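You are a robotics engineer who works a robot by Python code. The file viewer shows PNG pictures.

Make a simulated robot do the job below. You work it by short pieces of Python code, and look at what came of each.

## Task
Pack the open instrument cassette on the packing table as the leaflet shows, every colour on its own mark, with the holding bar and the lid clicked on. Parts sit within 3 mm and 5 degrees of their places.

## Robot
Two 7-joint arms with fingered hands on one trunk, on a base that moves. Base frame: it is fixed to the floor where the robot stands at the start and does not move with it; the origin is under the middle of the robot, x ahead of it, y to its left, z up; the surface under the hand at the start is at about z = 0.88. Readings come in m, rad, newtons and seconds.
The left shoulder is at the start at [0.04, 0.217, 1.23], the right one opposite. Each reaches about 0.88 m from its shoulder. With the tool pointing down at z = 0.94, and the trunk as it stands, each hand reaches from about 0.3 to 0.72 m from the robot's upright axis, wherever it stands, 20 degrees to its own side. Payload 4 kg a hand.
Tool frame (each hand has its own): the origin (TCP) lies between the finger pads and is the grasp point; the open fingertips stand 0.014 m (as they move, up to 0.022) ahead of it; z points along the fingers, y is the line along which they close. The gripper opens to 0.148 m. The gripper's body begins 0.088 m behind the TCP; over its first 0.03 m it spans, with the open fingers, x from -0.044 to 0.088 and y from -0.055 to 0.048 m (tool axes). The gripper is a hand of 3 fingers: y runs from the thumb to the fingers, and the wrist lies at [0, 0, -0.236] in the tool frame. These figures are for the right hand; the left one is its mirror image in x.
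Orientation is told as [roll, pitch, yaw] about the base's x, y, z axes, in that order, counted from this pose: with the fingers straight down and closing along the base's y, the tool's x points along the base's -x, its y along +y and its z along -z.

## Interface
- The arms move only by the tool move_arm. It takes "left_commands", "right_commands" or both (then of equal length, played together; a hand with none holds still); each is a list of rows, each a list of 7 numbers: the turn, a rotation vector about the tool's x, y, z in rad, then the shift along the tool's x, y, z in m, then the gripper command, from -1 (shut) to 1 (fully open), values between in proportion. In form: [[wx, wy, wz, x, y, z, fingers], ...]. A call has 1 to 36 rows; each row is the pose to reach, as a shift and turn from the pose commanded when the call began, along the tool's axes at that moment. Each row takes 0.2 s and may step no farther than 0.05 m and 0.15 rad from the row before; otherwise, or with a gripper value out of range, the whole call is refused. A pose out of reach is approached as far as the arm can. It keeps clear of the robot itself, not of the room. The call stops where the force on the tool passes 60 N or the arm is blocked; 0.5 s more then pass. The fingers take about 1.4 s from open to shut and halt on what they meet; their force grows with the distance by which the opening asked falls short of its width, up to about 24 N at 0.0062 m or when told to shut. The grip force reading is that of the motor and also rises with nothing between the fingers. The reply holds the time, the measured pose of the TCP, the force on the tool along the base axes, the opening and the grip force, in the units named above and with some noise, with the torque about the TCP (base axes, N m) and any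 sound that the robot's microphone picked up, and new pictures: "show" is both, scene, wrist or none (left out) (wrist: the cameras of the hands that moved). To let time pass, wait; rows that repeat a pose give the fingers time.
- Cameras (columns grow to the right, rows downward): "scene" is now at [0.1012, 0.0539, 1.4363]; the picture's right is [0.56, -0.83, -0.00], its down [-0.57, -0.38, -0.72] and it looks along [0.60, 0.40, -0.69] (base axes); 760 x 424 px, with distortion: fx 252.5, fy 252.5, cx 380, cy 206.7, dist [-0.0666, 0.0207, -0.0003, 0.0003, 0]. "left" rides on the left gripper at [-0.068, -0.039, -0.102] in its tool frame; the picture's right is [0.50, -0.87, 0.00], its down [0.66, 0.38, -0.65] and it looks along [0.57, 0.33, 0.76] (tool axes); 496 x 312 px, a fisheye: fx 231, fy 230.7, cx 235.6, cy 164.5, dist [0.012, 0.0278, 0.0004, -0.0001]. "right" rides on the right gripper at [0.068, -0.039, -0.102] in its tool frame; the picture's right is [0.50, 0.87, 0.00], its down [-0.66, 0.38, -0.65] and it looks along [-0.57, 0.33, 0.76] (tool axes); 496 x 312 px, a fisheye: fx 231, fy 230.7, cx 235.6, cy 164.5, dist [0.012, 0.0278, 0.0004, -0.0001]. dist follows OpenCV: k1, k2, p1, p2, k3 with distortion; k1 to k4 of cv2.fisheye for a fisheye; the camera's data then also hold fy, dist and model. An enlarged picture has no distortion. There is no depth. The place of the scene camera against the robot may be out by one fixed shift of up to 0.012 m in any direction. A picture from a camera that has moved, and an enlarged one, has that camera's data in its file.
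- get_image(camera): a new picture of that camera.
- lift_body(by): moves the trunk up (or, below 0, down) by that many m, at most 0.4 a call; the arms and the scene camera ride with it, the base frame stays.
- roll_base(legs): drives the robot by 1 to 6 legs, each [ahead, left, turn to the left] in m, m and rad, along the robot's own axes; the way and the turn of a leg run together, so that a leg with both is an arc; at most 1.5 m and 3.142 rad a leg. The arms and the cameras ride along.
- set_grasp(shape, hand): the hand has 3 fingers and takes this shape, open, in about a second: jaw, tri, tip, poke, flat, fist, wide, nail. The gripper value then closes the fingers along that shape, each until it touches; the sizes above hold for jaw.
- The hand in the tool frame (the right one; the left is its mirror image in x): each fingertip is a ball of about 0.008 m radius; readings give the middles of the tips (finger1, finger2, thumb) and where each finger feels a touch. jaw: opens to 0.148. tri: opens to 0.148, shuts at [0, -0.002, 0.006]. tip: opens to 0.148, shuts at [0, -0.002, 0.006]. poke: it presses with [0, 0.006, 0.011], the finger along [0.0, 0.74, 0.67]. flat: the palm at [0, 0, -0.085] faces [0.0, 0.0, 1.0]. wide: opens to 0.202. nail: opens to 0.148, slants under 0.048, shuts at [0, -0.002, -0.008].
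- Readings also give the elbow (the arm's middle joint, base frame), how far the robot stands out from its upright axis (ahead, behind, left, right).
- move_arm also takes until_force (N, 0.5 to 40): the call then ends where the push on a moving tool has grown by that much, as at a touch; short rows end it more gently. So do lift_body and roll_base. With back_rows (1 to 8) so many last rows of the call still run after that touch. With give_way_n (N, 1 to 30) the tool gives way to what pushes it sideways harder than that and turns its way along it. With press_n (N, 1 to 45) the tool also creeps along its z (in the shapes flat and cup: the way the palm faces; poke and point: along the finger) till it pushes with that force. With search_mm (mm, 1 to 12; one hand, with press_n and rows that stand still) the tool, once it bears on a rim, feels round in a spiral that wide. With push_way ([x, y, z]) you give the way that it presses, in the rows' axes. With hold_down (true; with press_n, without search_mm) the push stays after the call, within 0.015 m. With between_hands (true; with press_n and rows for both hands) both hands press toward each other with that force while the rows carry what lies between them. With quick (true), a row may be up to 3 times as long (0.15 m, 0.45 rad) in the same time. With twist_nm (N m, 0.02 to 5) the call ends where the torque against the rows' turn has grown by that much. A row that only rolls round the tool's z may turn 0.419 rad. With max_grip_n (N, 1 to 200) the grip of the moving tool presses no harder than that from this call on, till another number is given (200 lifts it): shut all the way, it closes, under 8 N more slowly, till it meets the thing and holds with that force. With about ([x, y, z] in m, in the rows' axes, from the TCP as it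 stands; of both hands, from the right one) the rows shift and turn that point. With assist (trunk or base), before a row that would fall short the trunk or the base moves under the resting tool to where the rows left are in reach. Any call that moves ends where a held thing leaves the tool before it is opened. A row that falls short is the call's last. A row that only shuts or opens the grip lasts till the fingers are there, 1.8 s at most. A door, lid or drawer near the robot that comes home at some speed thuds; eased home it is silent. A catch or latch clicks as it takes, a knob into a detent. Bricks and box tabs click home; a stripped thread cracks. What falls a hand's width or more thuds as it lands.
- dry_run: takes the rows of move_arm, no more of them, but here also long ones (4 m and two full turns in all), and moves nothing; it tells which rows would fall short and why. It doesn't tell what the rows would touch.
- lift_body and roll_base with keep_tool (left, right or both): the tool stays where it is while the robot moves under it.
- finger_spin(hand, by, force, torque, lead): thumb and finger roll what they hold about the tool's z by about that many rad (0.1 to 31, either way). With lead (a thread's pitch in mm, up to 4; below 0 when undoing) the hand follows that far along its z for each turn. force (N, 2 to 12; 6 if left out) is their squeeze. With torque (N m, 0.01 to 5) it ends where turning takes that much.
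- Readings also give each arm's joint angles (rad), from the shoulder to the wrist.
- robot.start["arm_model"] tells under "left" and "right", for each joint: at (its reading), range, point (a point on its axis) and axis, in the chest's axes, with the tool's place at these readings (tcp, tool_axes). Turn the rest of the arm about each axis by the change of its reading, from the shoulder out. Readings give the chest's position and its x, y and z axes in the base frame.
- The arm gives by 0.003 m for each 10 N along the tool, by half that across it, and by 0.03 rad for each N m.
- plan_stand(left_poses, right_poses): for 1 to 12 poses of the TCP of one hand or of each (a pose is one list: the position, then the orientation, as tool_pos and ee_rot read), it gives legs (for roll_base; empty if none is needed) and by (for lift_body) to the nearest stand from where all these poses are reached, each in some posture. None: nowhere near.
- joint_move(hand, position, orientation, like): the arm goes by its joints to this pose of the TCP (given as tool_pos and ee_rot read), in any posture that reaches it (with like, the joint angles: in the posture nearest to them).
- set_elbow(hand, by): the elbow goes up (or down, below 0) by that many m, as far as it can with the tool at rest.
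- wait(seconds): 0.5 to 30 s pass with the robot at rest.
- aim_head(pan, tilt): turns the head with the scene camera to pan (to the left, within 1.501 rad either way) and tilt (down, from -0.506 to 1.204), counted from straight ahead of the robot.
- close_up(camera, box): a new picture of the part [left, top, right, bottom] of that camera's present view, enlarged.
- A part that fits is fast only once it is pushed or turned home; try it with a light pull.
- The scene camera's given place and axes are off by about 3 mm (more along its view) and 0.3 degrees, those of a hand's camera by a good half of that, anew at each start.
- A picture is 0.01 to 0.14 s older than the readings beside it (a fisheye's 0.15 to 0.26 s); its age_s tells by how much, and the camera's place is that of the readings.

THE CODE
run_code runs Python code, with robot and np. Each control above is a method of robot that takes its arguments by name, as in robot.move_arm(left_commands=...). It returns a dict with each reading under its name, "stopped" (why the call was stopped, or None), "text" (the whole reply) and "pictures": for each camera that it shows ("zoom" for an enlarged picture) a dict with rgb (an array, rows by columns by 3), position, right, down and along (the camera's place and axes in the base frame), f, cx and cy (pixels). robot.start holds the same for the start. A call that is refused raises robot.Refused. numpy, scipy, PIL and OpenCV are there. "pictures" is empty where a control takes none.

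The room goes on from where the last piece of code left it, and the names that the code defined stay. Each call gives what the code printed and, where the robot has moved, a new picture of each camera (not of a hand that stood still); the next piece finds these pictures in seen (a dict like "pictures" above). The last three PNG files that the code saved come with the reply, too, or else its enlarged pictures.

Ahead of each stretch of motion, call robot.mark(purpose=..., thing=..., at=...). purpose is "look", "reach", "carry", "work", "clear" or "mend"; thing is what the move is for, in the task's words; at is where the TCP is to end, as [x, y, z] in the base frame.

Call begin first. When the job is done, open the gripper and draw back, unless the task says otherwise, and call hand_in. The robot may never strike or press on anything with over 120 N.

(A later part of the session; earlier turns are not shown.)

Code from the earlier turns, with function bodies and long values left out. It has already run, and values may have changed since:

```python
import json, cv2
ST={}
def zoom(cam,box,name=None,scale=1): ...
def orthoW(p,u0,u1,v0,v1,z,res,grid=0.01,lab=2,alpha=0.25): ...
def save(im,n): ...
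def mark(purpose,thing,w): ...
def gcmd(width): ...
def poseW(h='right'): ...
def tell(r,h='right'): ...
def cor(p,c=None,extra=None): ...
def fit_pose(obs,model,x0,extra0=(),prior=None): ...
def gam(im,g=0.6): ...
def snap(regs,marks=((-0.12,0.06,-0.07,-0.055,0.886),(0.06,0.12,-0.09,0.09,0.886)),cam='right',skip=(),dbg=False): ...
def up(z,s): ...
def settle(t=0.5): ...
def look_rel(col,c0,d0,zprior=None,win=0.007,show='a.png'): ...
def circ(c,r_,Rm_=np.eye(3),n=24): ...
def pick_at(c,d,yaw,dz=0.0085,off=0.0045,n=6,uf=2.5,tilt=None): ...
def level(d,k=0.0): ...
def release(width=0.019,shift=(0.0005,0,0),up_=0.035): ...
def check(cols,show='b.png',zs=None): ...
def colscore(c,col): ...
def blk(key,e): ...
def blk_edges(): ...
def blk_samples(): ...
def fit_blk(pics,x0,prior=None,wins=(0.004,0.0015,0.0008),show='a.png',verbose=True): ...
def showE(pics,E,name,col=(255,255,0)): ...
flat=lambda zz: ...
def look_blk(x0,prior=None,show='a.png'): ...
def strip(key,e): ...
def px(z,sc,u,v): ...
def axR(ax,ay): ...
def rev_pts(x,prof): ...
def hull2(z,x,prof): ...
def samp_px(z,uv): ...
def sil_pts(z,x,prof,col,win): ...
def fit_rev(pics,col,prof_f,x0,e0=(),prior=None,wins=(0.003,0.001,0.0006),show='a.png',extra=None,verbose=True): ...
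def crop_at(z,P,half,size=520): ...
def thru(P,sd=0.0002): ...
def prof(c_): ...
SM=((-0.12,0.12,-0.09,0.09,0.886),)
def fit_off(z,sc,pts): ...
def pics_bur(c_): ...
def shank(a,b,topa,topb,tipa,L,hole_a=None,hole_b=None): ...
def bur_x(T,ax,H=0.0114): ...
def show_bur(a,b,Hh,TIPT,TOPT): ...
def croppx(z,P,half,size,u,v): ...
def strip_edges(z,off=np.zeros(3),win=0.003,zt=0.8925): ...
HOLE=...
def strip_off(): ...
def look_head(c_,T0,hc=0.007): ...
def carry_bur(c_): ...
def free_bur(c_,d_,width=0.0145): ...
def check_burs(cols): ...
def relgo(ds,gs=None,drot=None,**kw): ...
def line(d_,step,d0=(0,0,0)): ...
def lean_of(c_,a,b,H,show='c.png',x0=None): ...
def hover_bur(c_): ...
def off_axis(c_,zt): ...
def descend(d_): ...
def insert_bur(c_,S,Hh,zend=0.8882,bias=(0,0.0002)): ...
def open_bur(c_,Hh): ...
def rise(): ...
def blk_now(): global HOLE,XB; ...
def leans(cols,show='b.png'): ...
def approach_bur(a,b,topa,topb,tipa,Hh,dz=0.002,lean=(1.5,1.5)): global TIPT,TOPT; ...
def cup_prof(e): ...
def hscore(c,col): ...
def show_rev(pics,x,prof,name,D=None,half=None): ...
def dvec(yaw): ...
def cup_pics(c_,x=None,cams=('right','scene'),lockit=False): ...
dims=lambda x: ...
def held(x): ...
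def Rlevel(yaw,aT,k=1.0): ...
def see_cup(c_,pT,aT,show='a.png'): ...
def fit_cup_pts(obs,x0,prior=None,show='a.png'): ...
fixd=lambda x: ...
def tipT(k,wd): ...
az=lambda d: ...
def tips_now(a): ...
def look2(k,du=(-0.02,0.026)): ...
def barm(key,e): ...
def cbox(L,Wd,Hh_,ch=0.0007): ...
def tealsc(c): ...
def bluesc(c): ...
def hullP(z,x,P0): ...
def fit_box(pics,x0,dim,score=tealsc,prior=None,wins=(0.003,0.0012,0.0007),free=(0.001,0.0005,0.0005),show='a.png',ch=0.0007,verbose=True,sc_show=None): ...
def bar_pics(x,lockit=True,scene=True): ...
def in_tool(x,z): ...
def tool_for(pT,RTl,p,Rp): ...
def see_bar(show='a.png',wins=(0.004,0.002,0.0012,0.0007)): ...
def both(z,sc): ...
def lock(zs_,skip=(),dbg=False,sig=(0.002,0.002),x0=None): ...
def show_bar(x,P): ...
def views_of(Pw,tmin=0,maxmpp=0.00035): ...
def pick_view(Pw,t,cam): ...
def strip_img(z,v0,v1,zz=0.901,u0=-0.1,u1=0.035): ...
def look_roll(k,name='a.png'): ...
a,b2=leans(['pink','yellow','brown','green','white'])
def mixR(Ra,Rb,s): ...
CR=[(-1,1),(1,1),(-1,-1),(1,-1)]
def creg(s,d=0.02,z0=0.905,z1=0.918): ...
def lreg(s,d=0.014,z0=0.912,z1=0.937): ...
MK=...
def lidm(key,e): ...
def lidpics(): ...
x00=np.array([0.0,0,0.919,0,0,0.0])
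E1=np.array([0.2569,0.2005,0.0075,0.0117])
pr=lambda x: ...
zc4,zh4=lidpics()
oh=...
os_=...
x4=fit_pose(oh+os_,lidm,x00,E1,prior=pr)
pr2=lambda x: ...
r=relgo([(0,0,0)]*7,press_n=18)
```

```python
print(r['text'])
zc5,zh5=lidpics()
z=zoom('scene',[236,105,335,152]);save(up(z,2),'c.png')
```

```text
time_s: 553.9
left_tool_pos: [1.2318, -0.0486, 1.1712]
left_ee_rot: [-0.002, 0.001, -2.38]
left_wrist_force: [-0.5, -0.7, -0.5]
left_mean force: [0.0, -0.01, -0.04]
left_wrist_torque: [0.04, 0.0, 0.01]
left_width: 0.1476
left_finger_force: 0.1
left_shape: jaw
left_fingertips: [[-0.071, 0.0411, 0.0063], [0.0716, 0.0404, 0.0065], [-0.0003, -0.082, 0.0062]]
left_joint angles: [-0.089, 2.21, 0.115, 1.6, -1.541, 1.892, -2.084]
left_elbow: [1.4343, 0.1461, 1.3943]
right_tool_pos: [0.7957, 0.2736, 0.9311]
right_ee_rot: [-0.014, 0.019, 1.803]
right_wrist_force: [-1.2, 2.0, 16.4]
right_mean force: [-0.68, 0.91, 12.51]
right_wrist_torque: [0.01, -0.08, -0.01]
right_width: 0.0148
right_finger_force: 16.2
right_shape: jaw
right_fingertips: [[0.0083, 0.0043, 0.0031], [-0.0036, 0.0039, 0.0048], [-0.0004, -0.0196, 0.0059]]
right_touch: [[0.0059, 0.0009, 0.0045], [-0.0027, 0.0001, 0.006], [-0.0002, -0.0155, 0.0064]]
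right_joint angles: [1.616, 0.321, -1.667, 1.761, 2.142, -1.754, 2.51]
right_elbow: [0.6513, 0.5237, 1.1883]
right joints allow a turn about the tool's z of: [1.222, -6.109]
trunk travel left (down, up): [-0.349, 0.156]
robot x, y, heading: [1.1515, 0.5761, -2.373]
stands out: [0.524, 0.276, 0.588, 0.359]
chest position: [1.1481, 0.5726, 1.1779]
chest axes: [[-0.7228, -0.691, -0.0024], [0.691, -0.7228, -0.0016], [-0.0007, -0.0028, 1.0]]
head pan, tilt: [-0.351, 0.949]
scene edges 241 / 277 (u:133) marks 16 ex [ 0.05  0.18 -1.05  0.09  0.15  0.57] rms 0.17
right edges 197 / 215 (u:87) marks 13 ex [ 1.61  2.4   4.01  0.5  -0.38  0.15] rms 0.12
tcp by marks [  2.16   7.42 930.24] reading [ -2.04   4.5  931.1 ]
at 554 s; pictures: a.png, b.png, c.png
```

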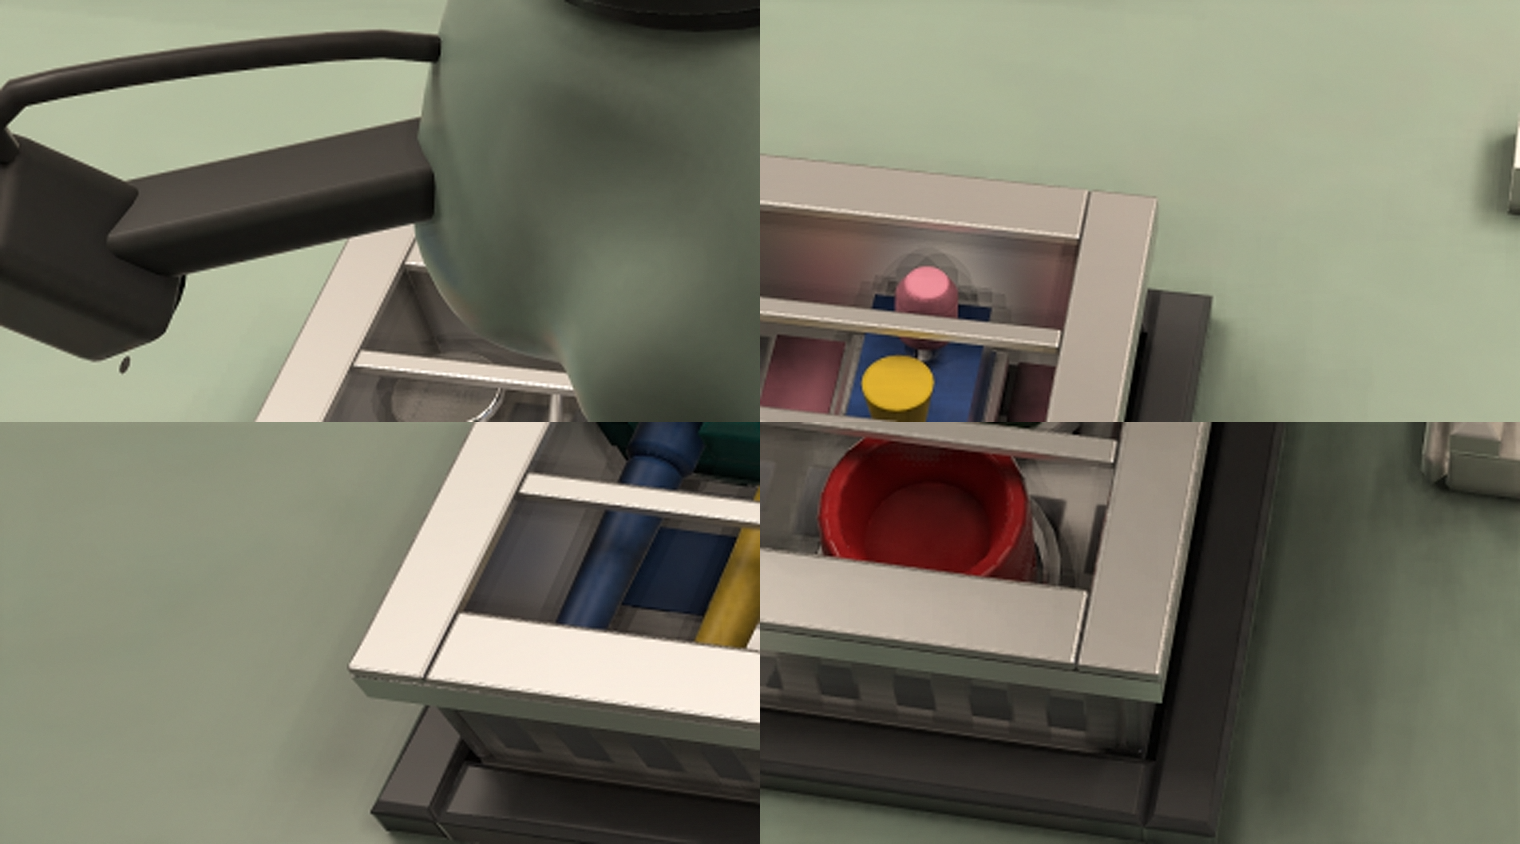

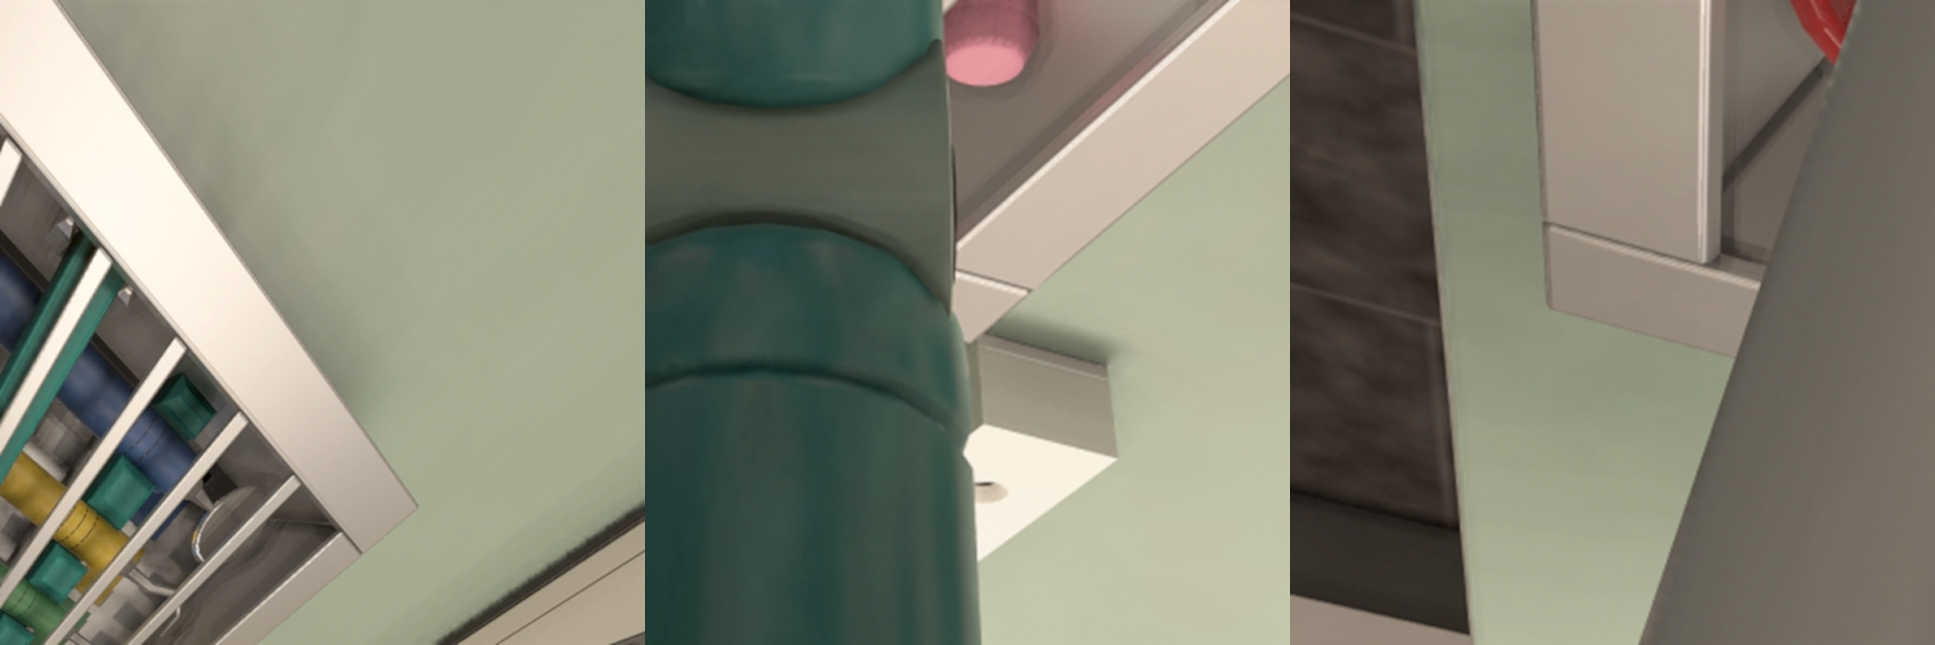

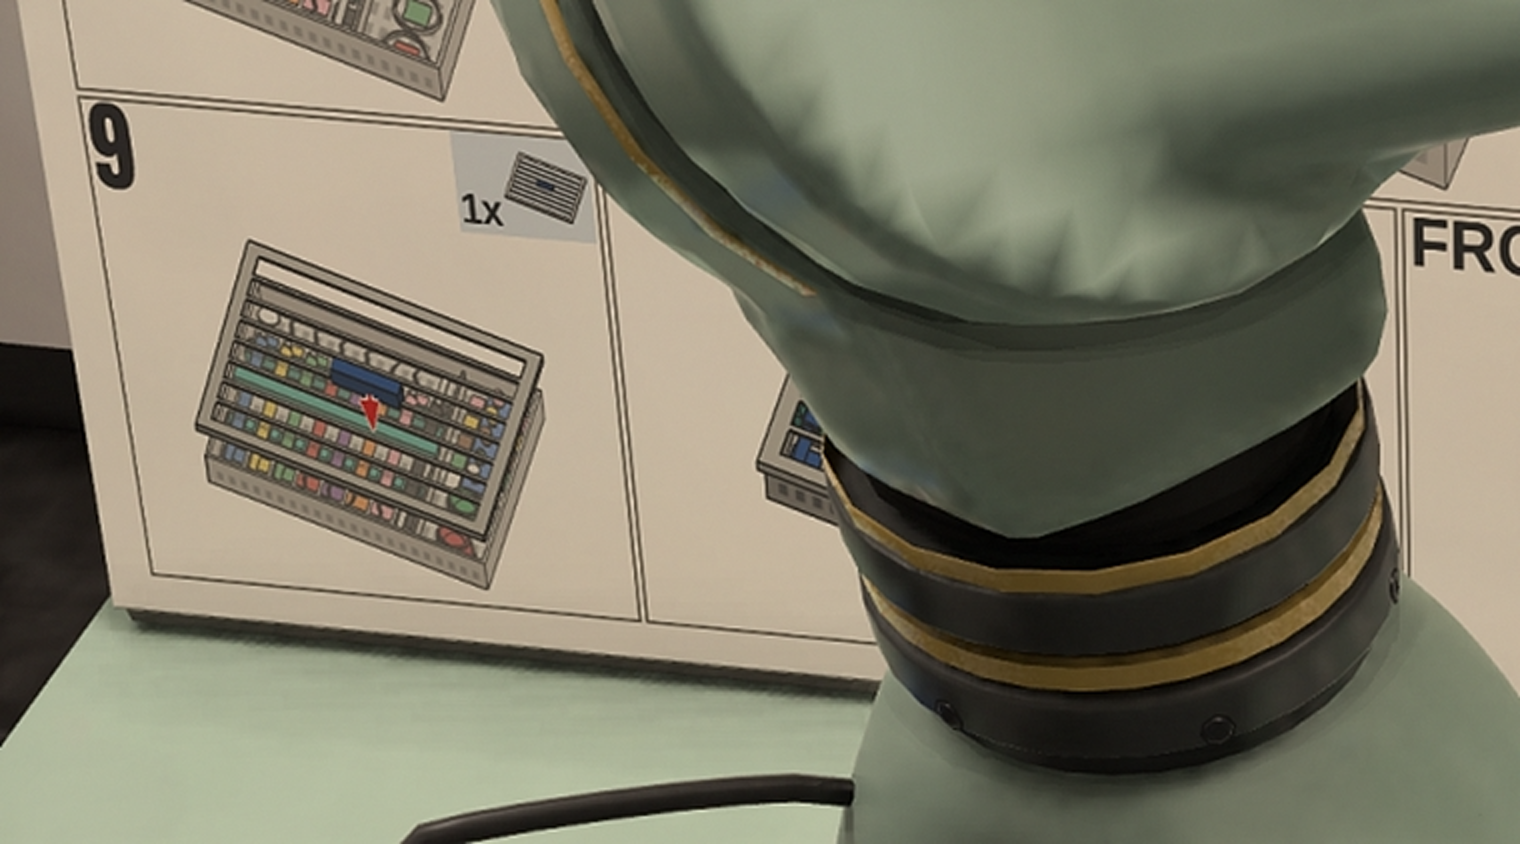

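```python
r=relgo([(0,0,0)]*7,press_n=28)
print(r.get('heard'));print(ST['right_fingertips'])
```

```text
t=555.6 stop=None W=[ -3.6   4.7 924.8] rpy=[ -1.03   1.15 -91.68] F=[ 2.6 -0.7 21.1] T=[-0.21  0.03  0.03] w=0.0160 gf=15.7
   | right_mean force: [0.29, 2.28, 20.59]
   | right_touch: [-, -, [0.0003, -0.0144, 0.005]]
   | right joints allow a turn about the tool's z of: [1.222, -6.109]
   | heard: snap
snap
[[0.0078, 0.0049, 0.0031], [-0.0037, 0.0049, 0.0036], [0.0002, -0.0192, 0.0049]]
at 556 s; pictures: scene, right
```

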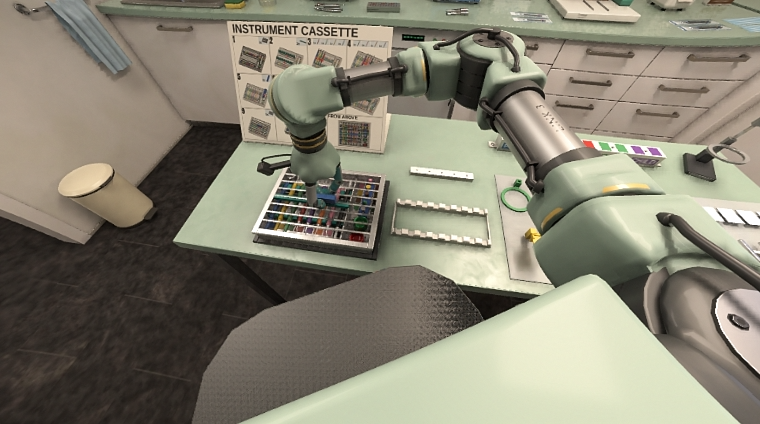

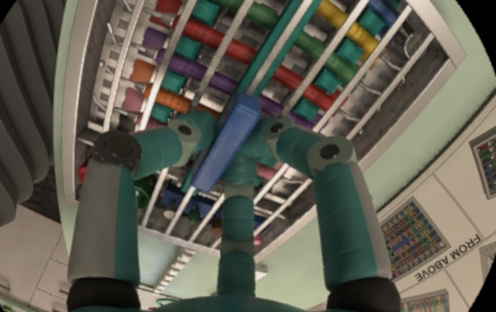

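```python
zc6,zh6=lidpics()
ah,=snap([(-0.04,0.04,-0.03,0.03,0.905,0.94)],marks=MK)
bh,=snap([(-0.04,0.04,-0.03,0.03,0.905,0.94)],marks=SM,cam='scene')
save(np.hstack([gam(cv2.resize(ah['rgb'],(700,700)),0.8),gam(up(bh,1.66),0.8)[:700]]),'c.png')
print(np.round(tips_now(ah)*1000,1))
```

```text
scene edges 231 / 269 (u:126) marks 15 ex [ 0.22  3.92 -1.28  6.36 -0.13  1.97] rms 0.16
right edges 190 / 204 (u:80) marks 12 ex [ 2.01  4.09  2.65  6.83 -2.95 -2.58] rms 0.12
tcp by marks [  1.75   7.09 924.2 ] reading [ -3.64   4.73 924.8 ]
right edges 192 / 208 (u:84) marks 12 ex [ 1.48  3.25  2.28  0.79 -0.22 -1.26] rms 0.12
tcp by marks [  1.61   6.83 924.39] reading [ -3.64   4.73 924.8 ]
scene edges 234 / 271 (u:128) marks 16 ex [ 0.22  3.68 -1.39  5.98 -0.1   1.95] rms 0.17
[[ -6.1  11.9 921.4]
 [  5.4  11.6 920.6]
 [  0.8 -12.4 919.8]]
at 556 s; pictures: a.png, b.png, c.png
```

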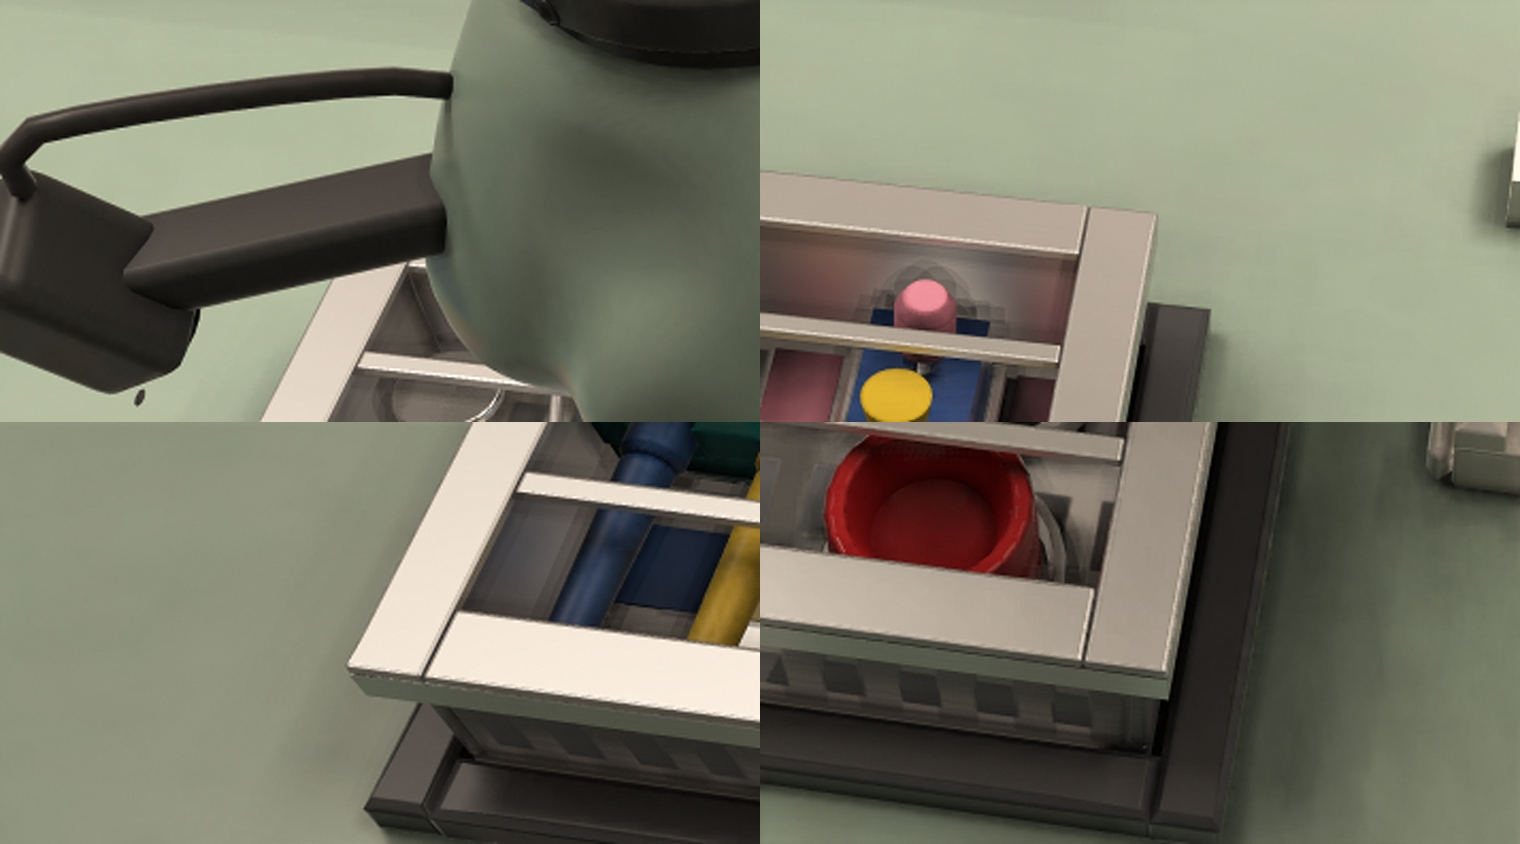

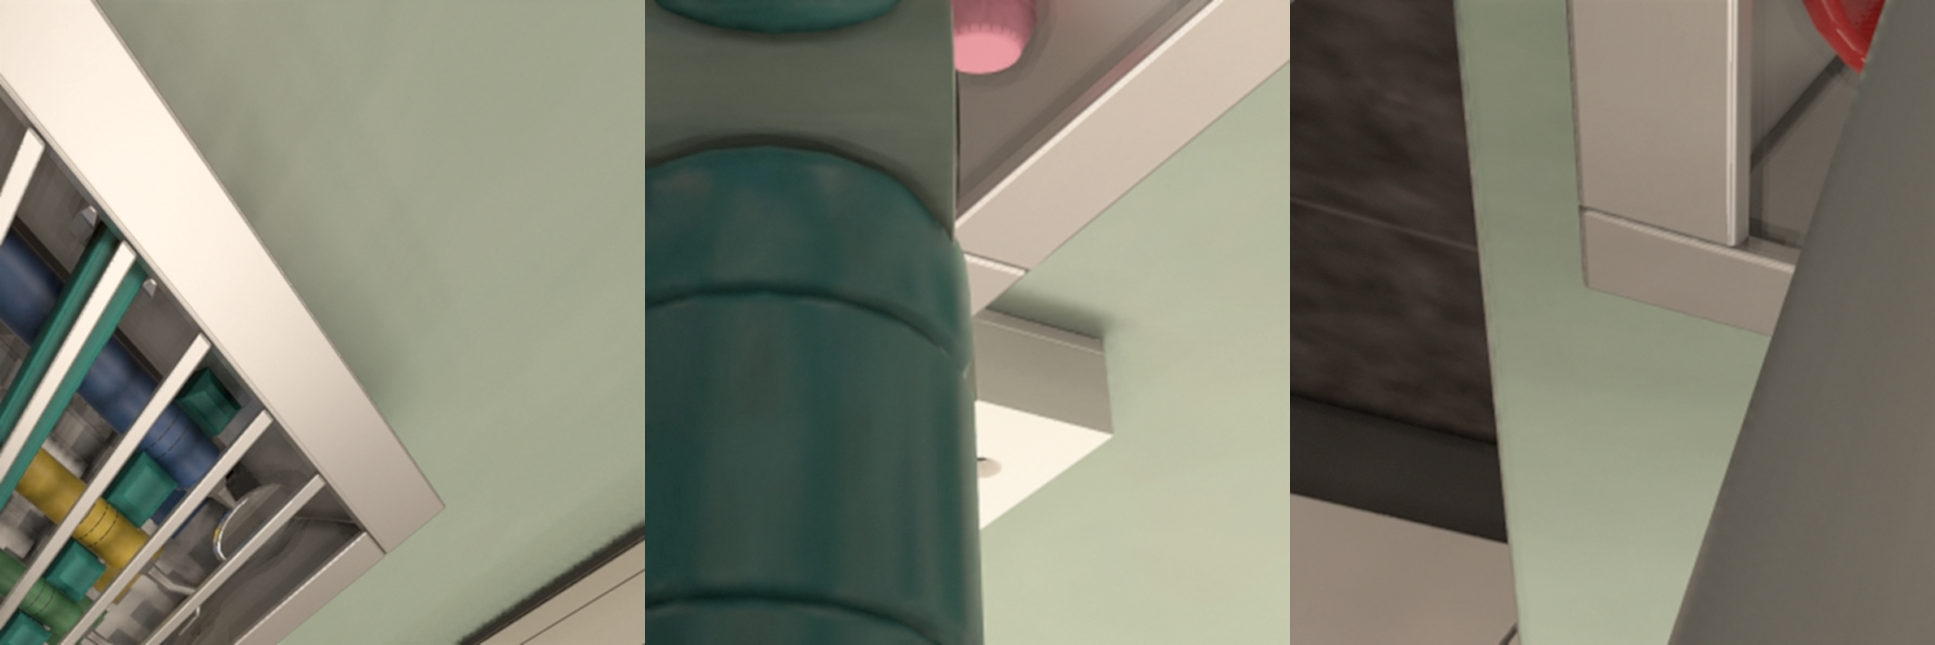

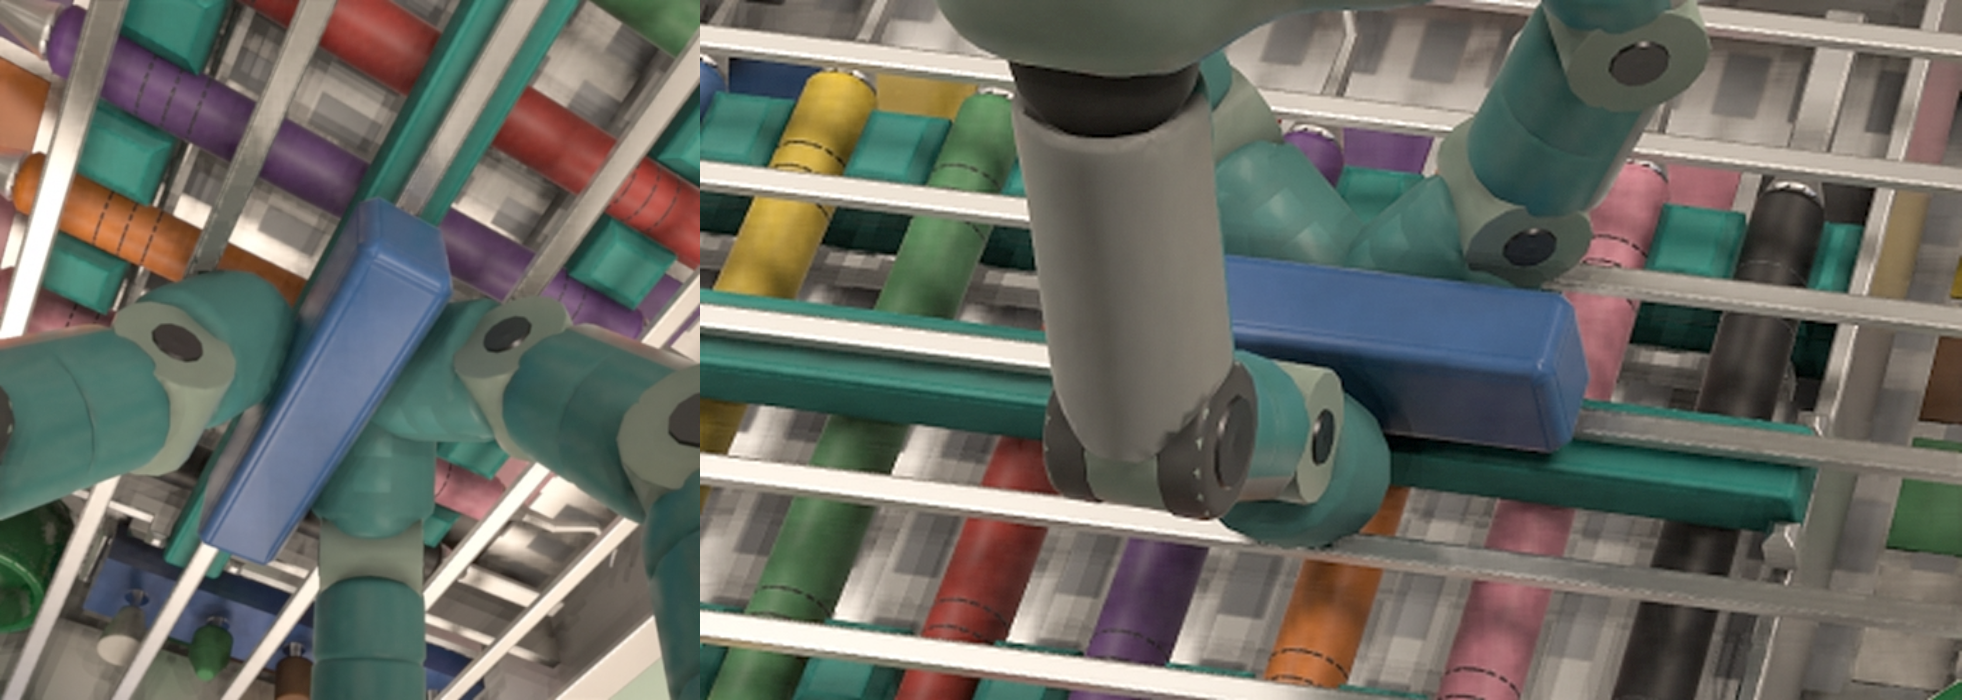

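```python
mark('work','lid',poseW()[0]+[0,0,0.002])
r=relgo(line((0,0,0.006),0.0012)+[(0,0,0.006)]*3)
```

```text
t=557.5 stop=None W=[ -3.6   4.7 924.9] rpy=[ -0.86   0.97 -91.85] F=[ 0.6 -2.  11.1] T=[-0.14 -0.   -0.01] w=0.0159 gf=16.4
   | right_mean force: [1.46, 1.03, 11.15]
   | right_touch: [-, -, [0.0006, -0.0136, 0.0048]]
   | right joints allow a turn about the tool's z of: [1.222, -6.109]
at 558 s; pictures: scene
```

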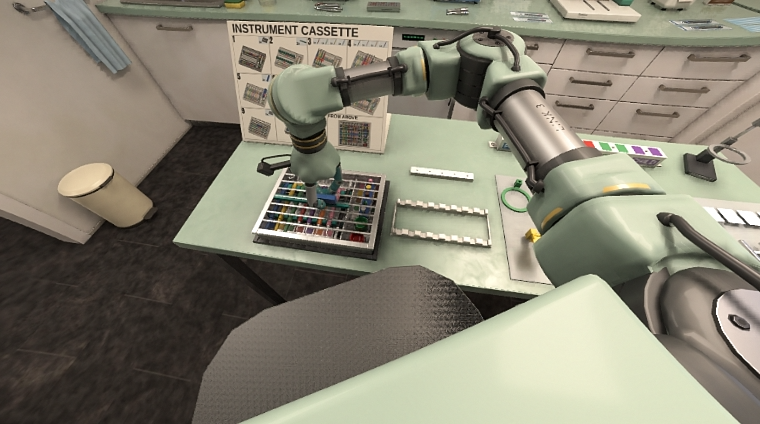

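```python
r=relgo(line((0,0,0.0046),0.0012)+[(0,0,0.0046)]*4)
```

```text
t=559.2 stop=None W=[ -2.6   5.2 926.3] rpy=[ -0.86   0.86 -91.85] F=[-1.  -1.5  3.2] T=[-0.08  0.   -0.05] w=0.0160 gf=15.7
   | right_mean force: [1.72, -0.42, 2.68]
   | right_touch: [-, -, [0.0, -0.0138, 0.005]]
   | right joints allow a turn about the tool's z of: [1.222, -6.109]
at 559 s; pictures: scene
```

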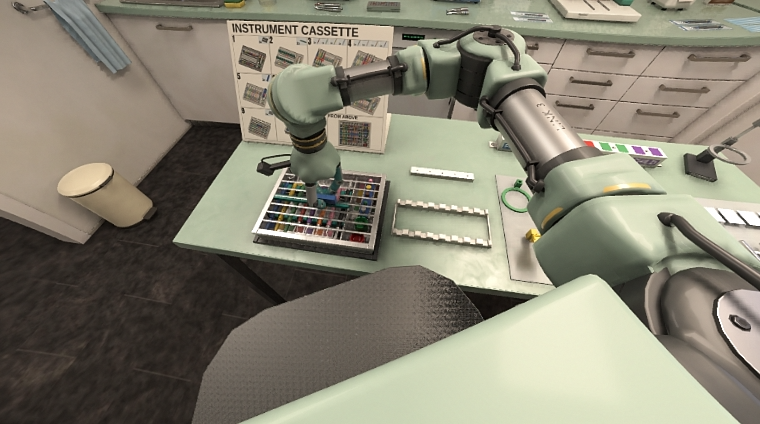

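```python
r=relgo(line((0,0,0.0031),0.0011)+[(0,0,0.0031)]*4)
zc7,zh7=lidpics()
```

```text
t=560.7 stop=None W=[ -3.1   5.3 925.8] rpy=[ -0.86   0.63 -91.8 ] F=[-2.5 -0.6 -2.8] T=[-0.03  0.02 -0.05] w=0.0152 gf=15.6
   | right_mean force: [1.46, -2.4, -2.99]
   | right_touch: [-, -, [-0.0003, -0.0139, 0.0054]]
   | right joints allow a turn about the tool's z of: [1.222, -6.109]
scene edges 237 / 273 (u:133) marks 16 ex [-0.1   4.8  -1.23  7.81  0.11  2.58] rms 0.16
right edges 191 / 202 (u:84) marks 11 ex [ 1.02  2.54  3.15  0.06 -0.27 -0.61] rms 0.11
tcp by marks [  1.9    6.75 924.98] reading [ -3.07   5.3  925.8 ]
at 561 s; pictures: scene, a.png, b.png
```

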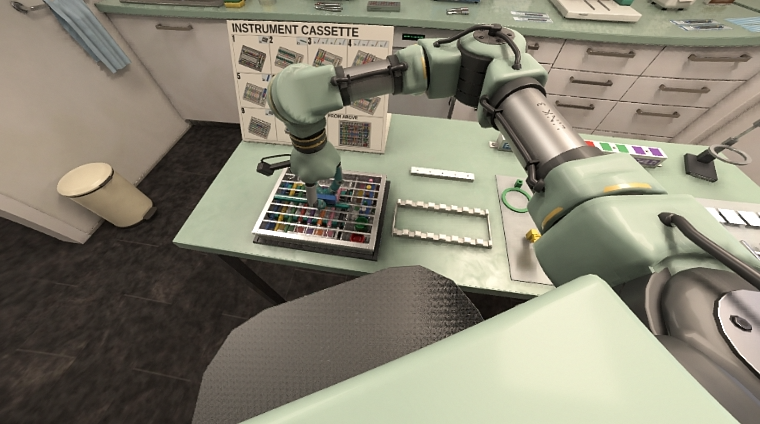

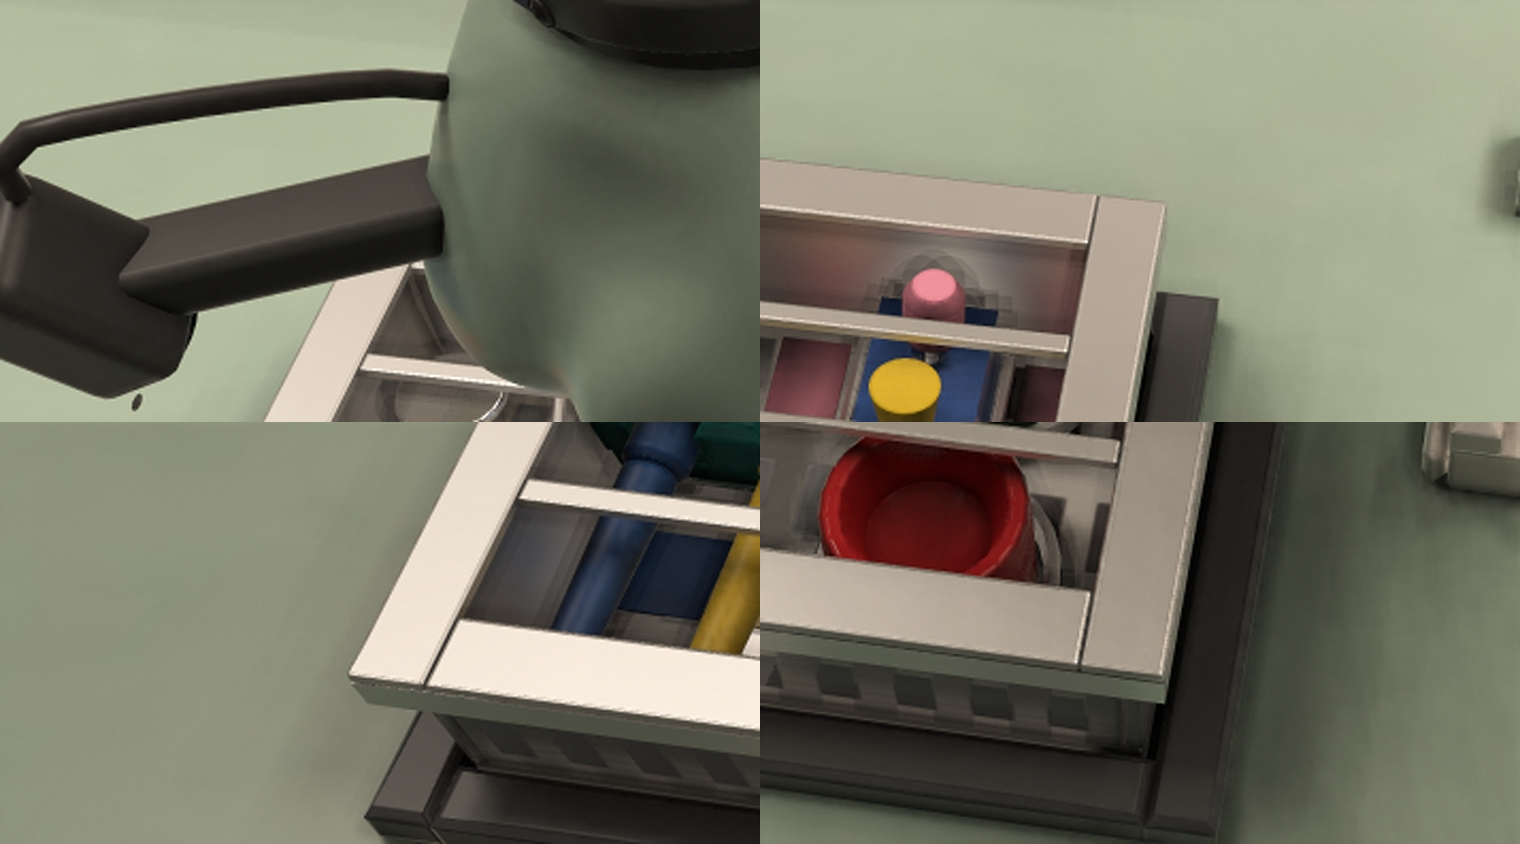

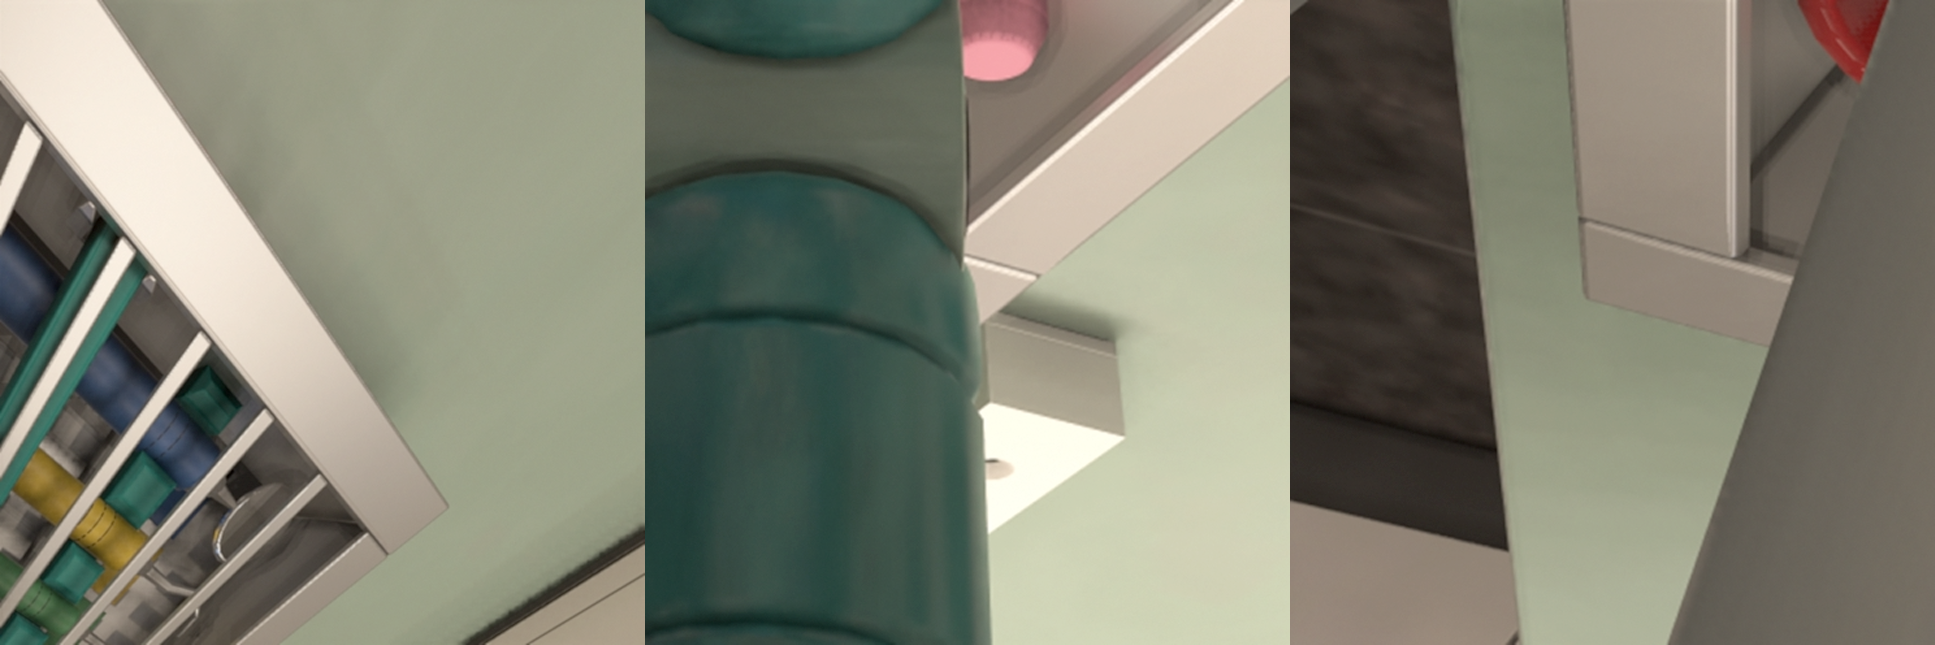

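```python
w0=poseW()[0]
mark('clear','lid',w0+[0.02,-0.01,0.15])
ds=[(0,0,0),(0,0,0.002),(0,0,0.005),(0,0,0.010),(0,0,0.019),(0,0,0.034),(0.003,-0.002,0.060),(0.009,-0.005,0.092),(0.015,-0.008,0.122),(0.019,-0.01,0.142),(0.02,-0.01,0.15)]
gs=[gcmd(w) for w in (0.022,0.026,0.031,0.036,0.042,0.052,0.07,0.09,0.11,0.125,0.13)]
r=relgo(ds,gs)
print(r.get('heard'))
r=settle(1.0);tell(r)
zf=snap([(-0.135,0.135,-0.105,0.105,0.886,0.935)]+[creg(s,z0=0.912,z1=0.925) for s in CR],marks=SM,cam='scene')
save(up(zf[0],2),'a.png');zc=zf[1:]
save(np.vstack([np.hstack([zc[0]['rgb'],zc[1]['rgb']]),np.hstack([zc[2]['rgb'],zc[3]['rgb']])]),'b.png')
```

```text
t=564.1 stop=None W=[  17.7   -5.4 1077.9] rpy=[ -0.86   0.63 -91.8 ] F=[0.  0.1 1.4] T=[ 0.02 -0.01 -0.04] w=0.1237 gf=0.0
   | right joints allow a turn about the tool's z of: [1.222, -6.109]
None
t=565.2 stop=None W=[  17.7   -5.4 1077.6] rpy=[ -0.86   0.63 -91.8 ] F=[-0.6  1.   0.8] T=[0.01 0.02 0.05] w=0.1274 gf=0.1
   | right_mean force: [0.01, -0.08, 0.07]
scene edges 260 / 281 (u:145) marks 18 ex [ 0.19 -2.33 -1.04 -3.96 -0.46 -0.55] rms 0.17
at 565 s; pictures: scene, right, a.png, b.png
```

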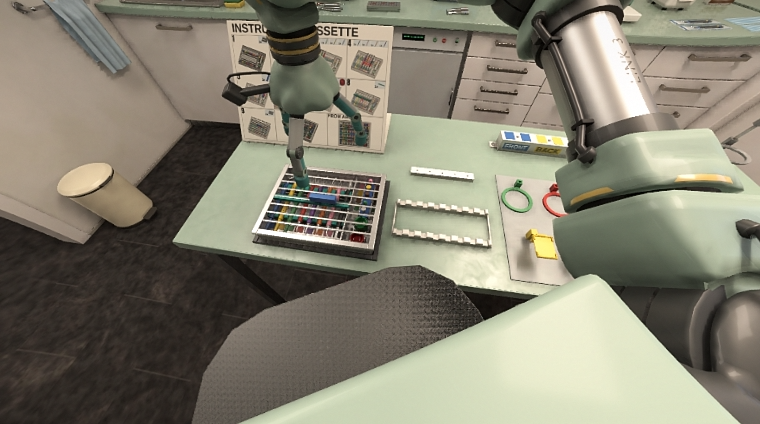

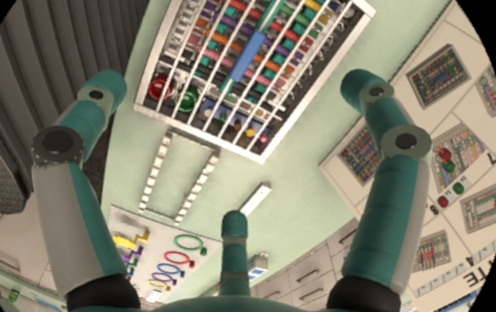

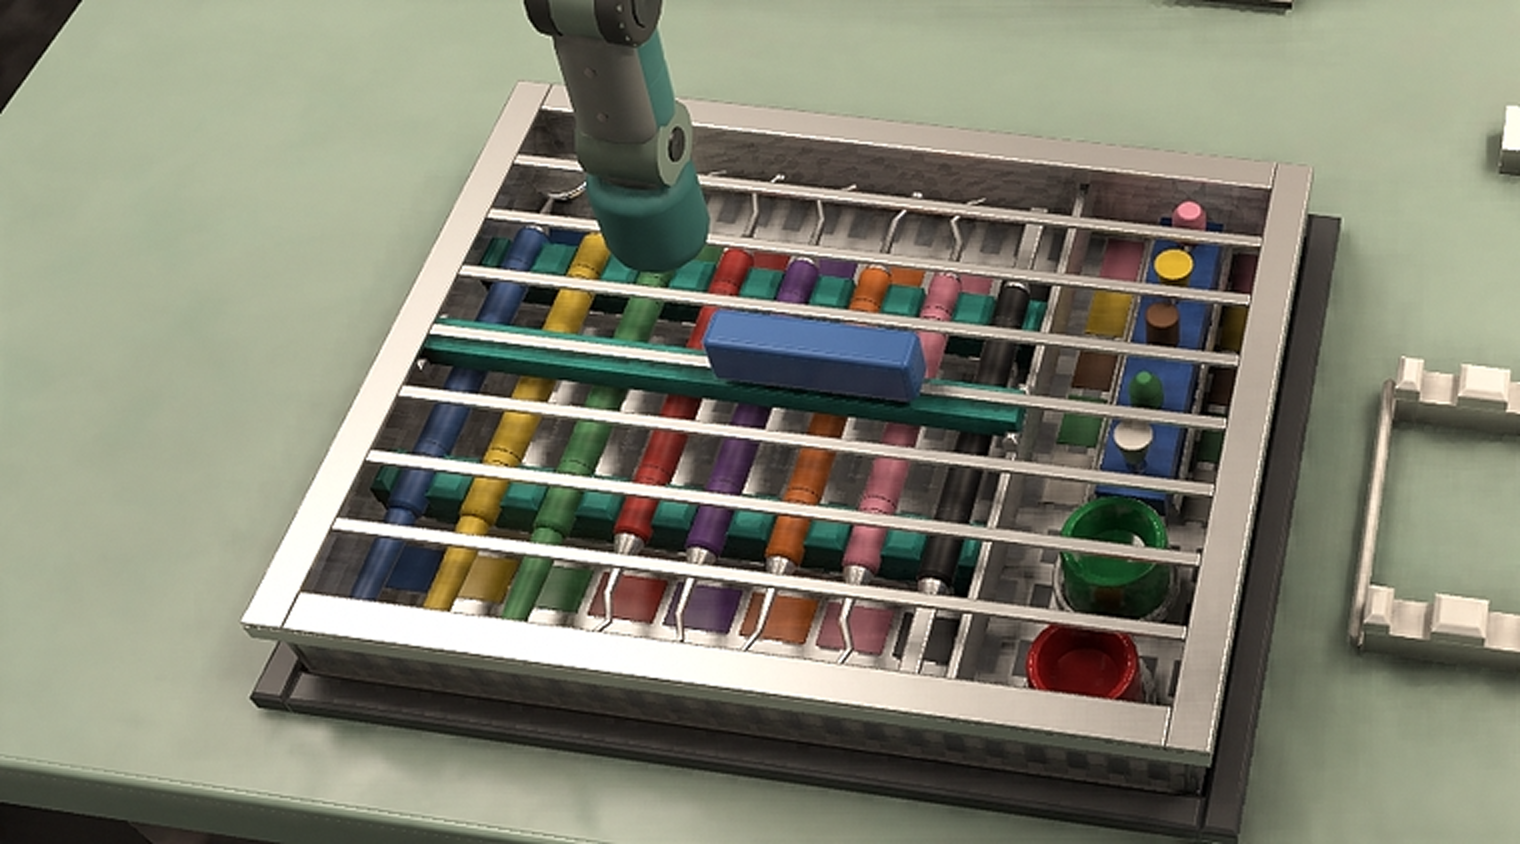

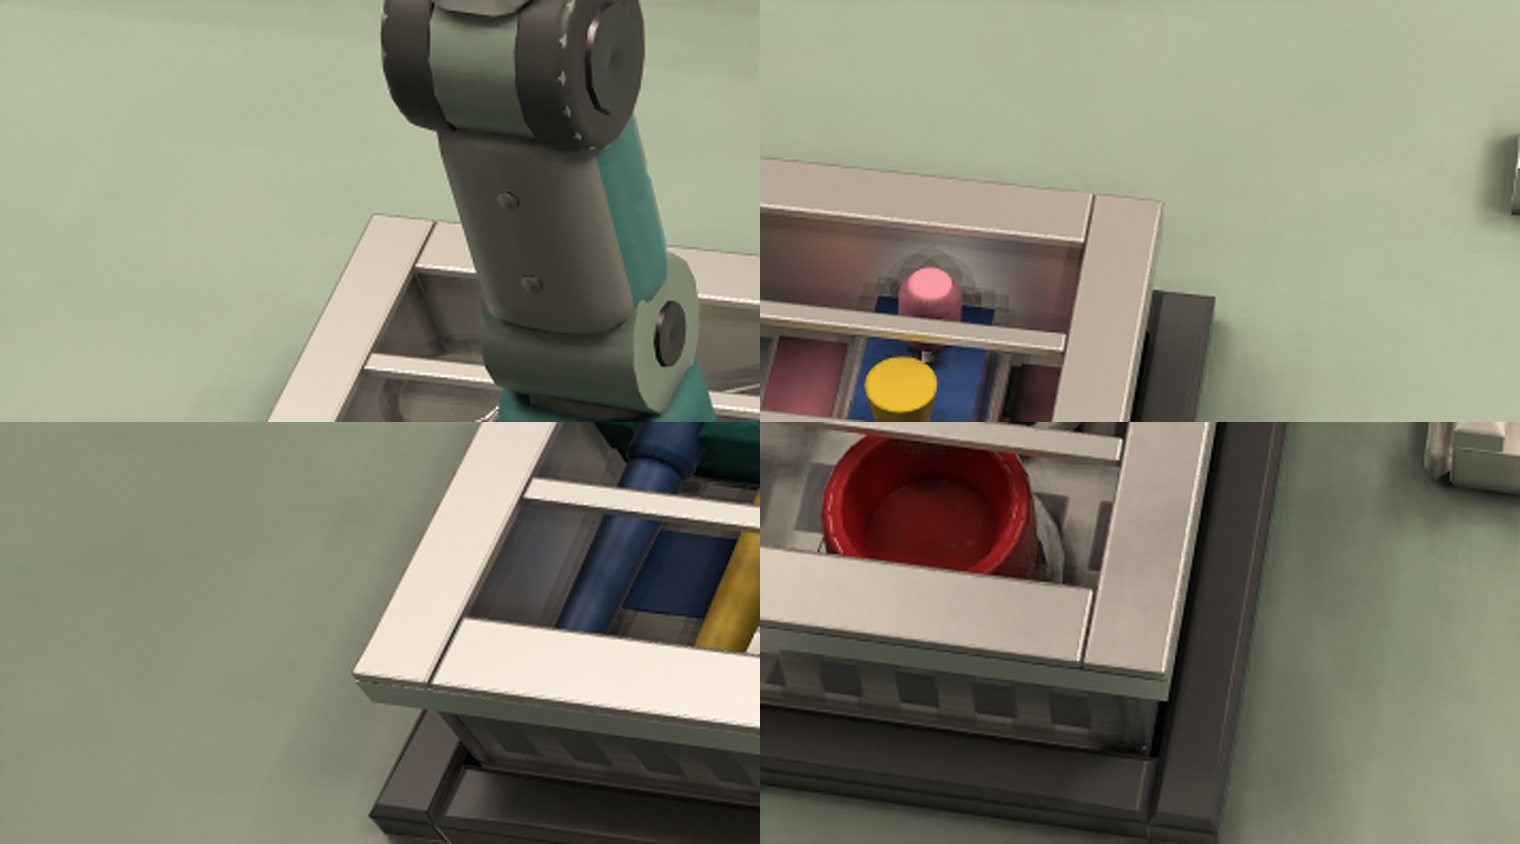

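```python
os_=[(zc[0],1,372,213,(-1,1,'o')),(zc[0],1,435,222,(-1,1,'s')),(zc[0],1,415,267,(-1,1,'i')),(zc[1],1,404,201,(1,1,'o')),(zc[1],1,334,195,(1,1,'s')),(zc[1],1,324,245,(1,1,'i')),(zc[2],1,353,675-422,(-1,-1,'o')),(zc[2],1,430,684-422,(-1,-1,'s')),(zc[2],1,464,618-422,(-1,-1,'i')),
     (zc[3],1,407,675-422,(1,-1,'o')),(zc[3],1,323,664-422,(1,-1,'s')),(zc[3],1,333,589-422,(1,-1,'i'))]
xf=fit_pose(os_,lidm,x00,x4[6:],prior=pr2)
breg=(0.075,0.108,-0.016,0.092,0.898,0.915)
MK2=((-0.12,0.06,-0.075,-0.05,0.886),(-0.12,0.06,0.05,0.075,0.886),(0.06,0.12,-0.09,0.09,0.886))
af,af2,af3=snap([breg,(-0.125,0.06,-0.095,0.0,0.89,0.905),(-0.125,0.06,0.0,0.095,0.89,0.905)],marks=MK2)
bf,=snap([breg],marks=SM,cam='scene')
for c_ in ['pink','yellow','brown','green']:
    try: lean_of(c_,af,bf,HOLE[c_],show=None)
    except Exception as e: print(c_,e)
save(np.hstack([gam(orthoW(cor(z),0.078,0.106,-0.016,0.092,0.914,0.0001,grid=0.002,lab=2,alpha=0.12),0.8) for z in (af,bf,a,b2)]),'a.png')
save(np.hstack([gam(up(af2,1.9),0.8),gam(up(af3,1.9),0.8)]),'b.png')
```

```text
pos [  0.78  -0.01 910.35] deg [-0.2  -0.07  0.23] extra [256.66 200.43   7.5   11.35] | sd [0.23 0.34 0.49] [0.13 0.14 0.07]
  res [ 0.1  0.3  0.5 -0.6 -1.1  0.6 -0.5  0.2  0.2 -0.4  0.3 -0.  -0.1 -0.  -0.   0.4  0.2 -0.9 -0.4  0.2 -0.3  0.1  1.2 -0.1 -0.   0.  -0.  -0. ]
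right edges 290 / 332 (u:160) marks 17 ex [ 1.    2.43  3.67 -2.27  0.27 -0.08] rms 0.10
tcp by marks [  21.98   -3.49 1076.2 ] reading [  17.75   -5.42 1077.6 ]
scene edges 259 / 279 (u:146) marks 18 ex [ 0.23 -1.7  -0.99 -2.92 -0.55 -0.28] rms 0.17
pink base [ 92.49  80.47 903.25] lean(u,v) [3.7 2.8] e [] sd [0.08 0.15 0.19] [0.9 0.7] n [14, 39] med 0.31
   top minus hole [ 1.46  1.03 16.57]
yellow base [ 91.77  59.93 901.77] lean(u,v) [-0.3  5.9] e [] sd [0.1  0.12 0.19] [0.7 0.7] n [17, 37] med 0.45
   top minus hole [-0.02  2.12 15.06]
brown base [ 93.5   35.66 902.75] lean(u,v) [ 0.5 17.6] e [] sd [0.31 0.19 0.28] [2. 2.] n [18, 3] med 1.02
   top minus hole [ 1.9   1.11 15.57]
green base [ 90.78  17.64 902.3 ] lean(u,v) [-3.  -7.2] e [] sd [0.15 0.12 0.24] [1.7 1.7] n [36, 40] med 0.52
   top minus hole [-1.46 -0.79 15.54]
at 565 s; pictures: a.png, b.png
```

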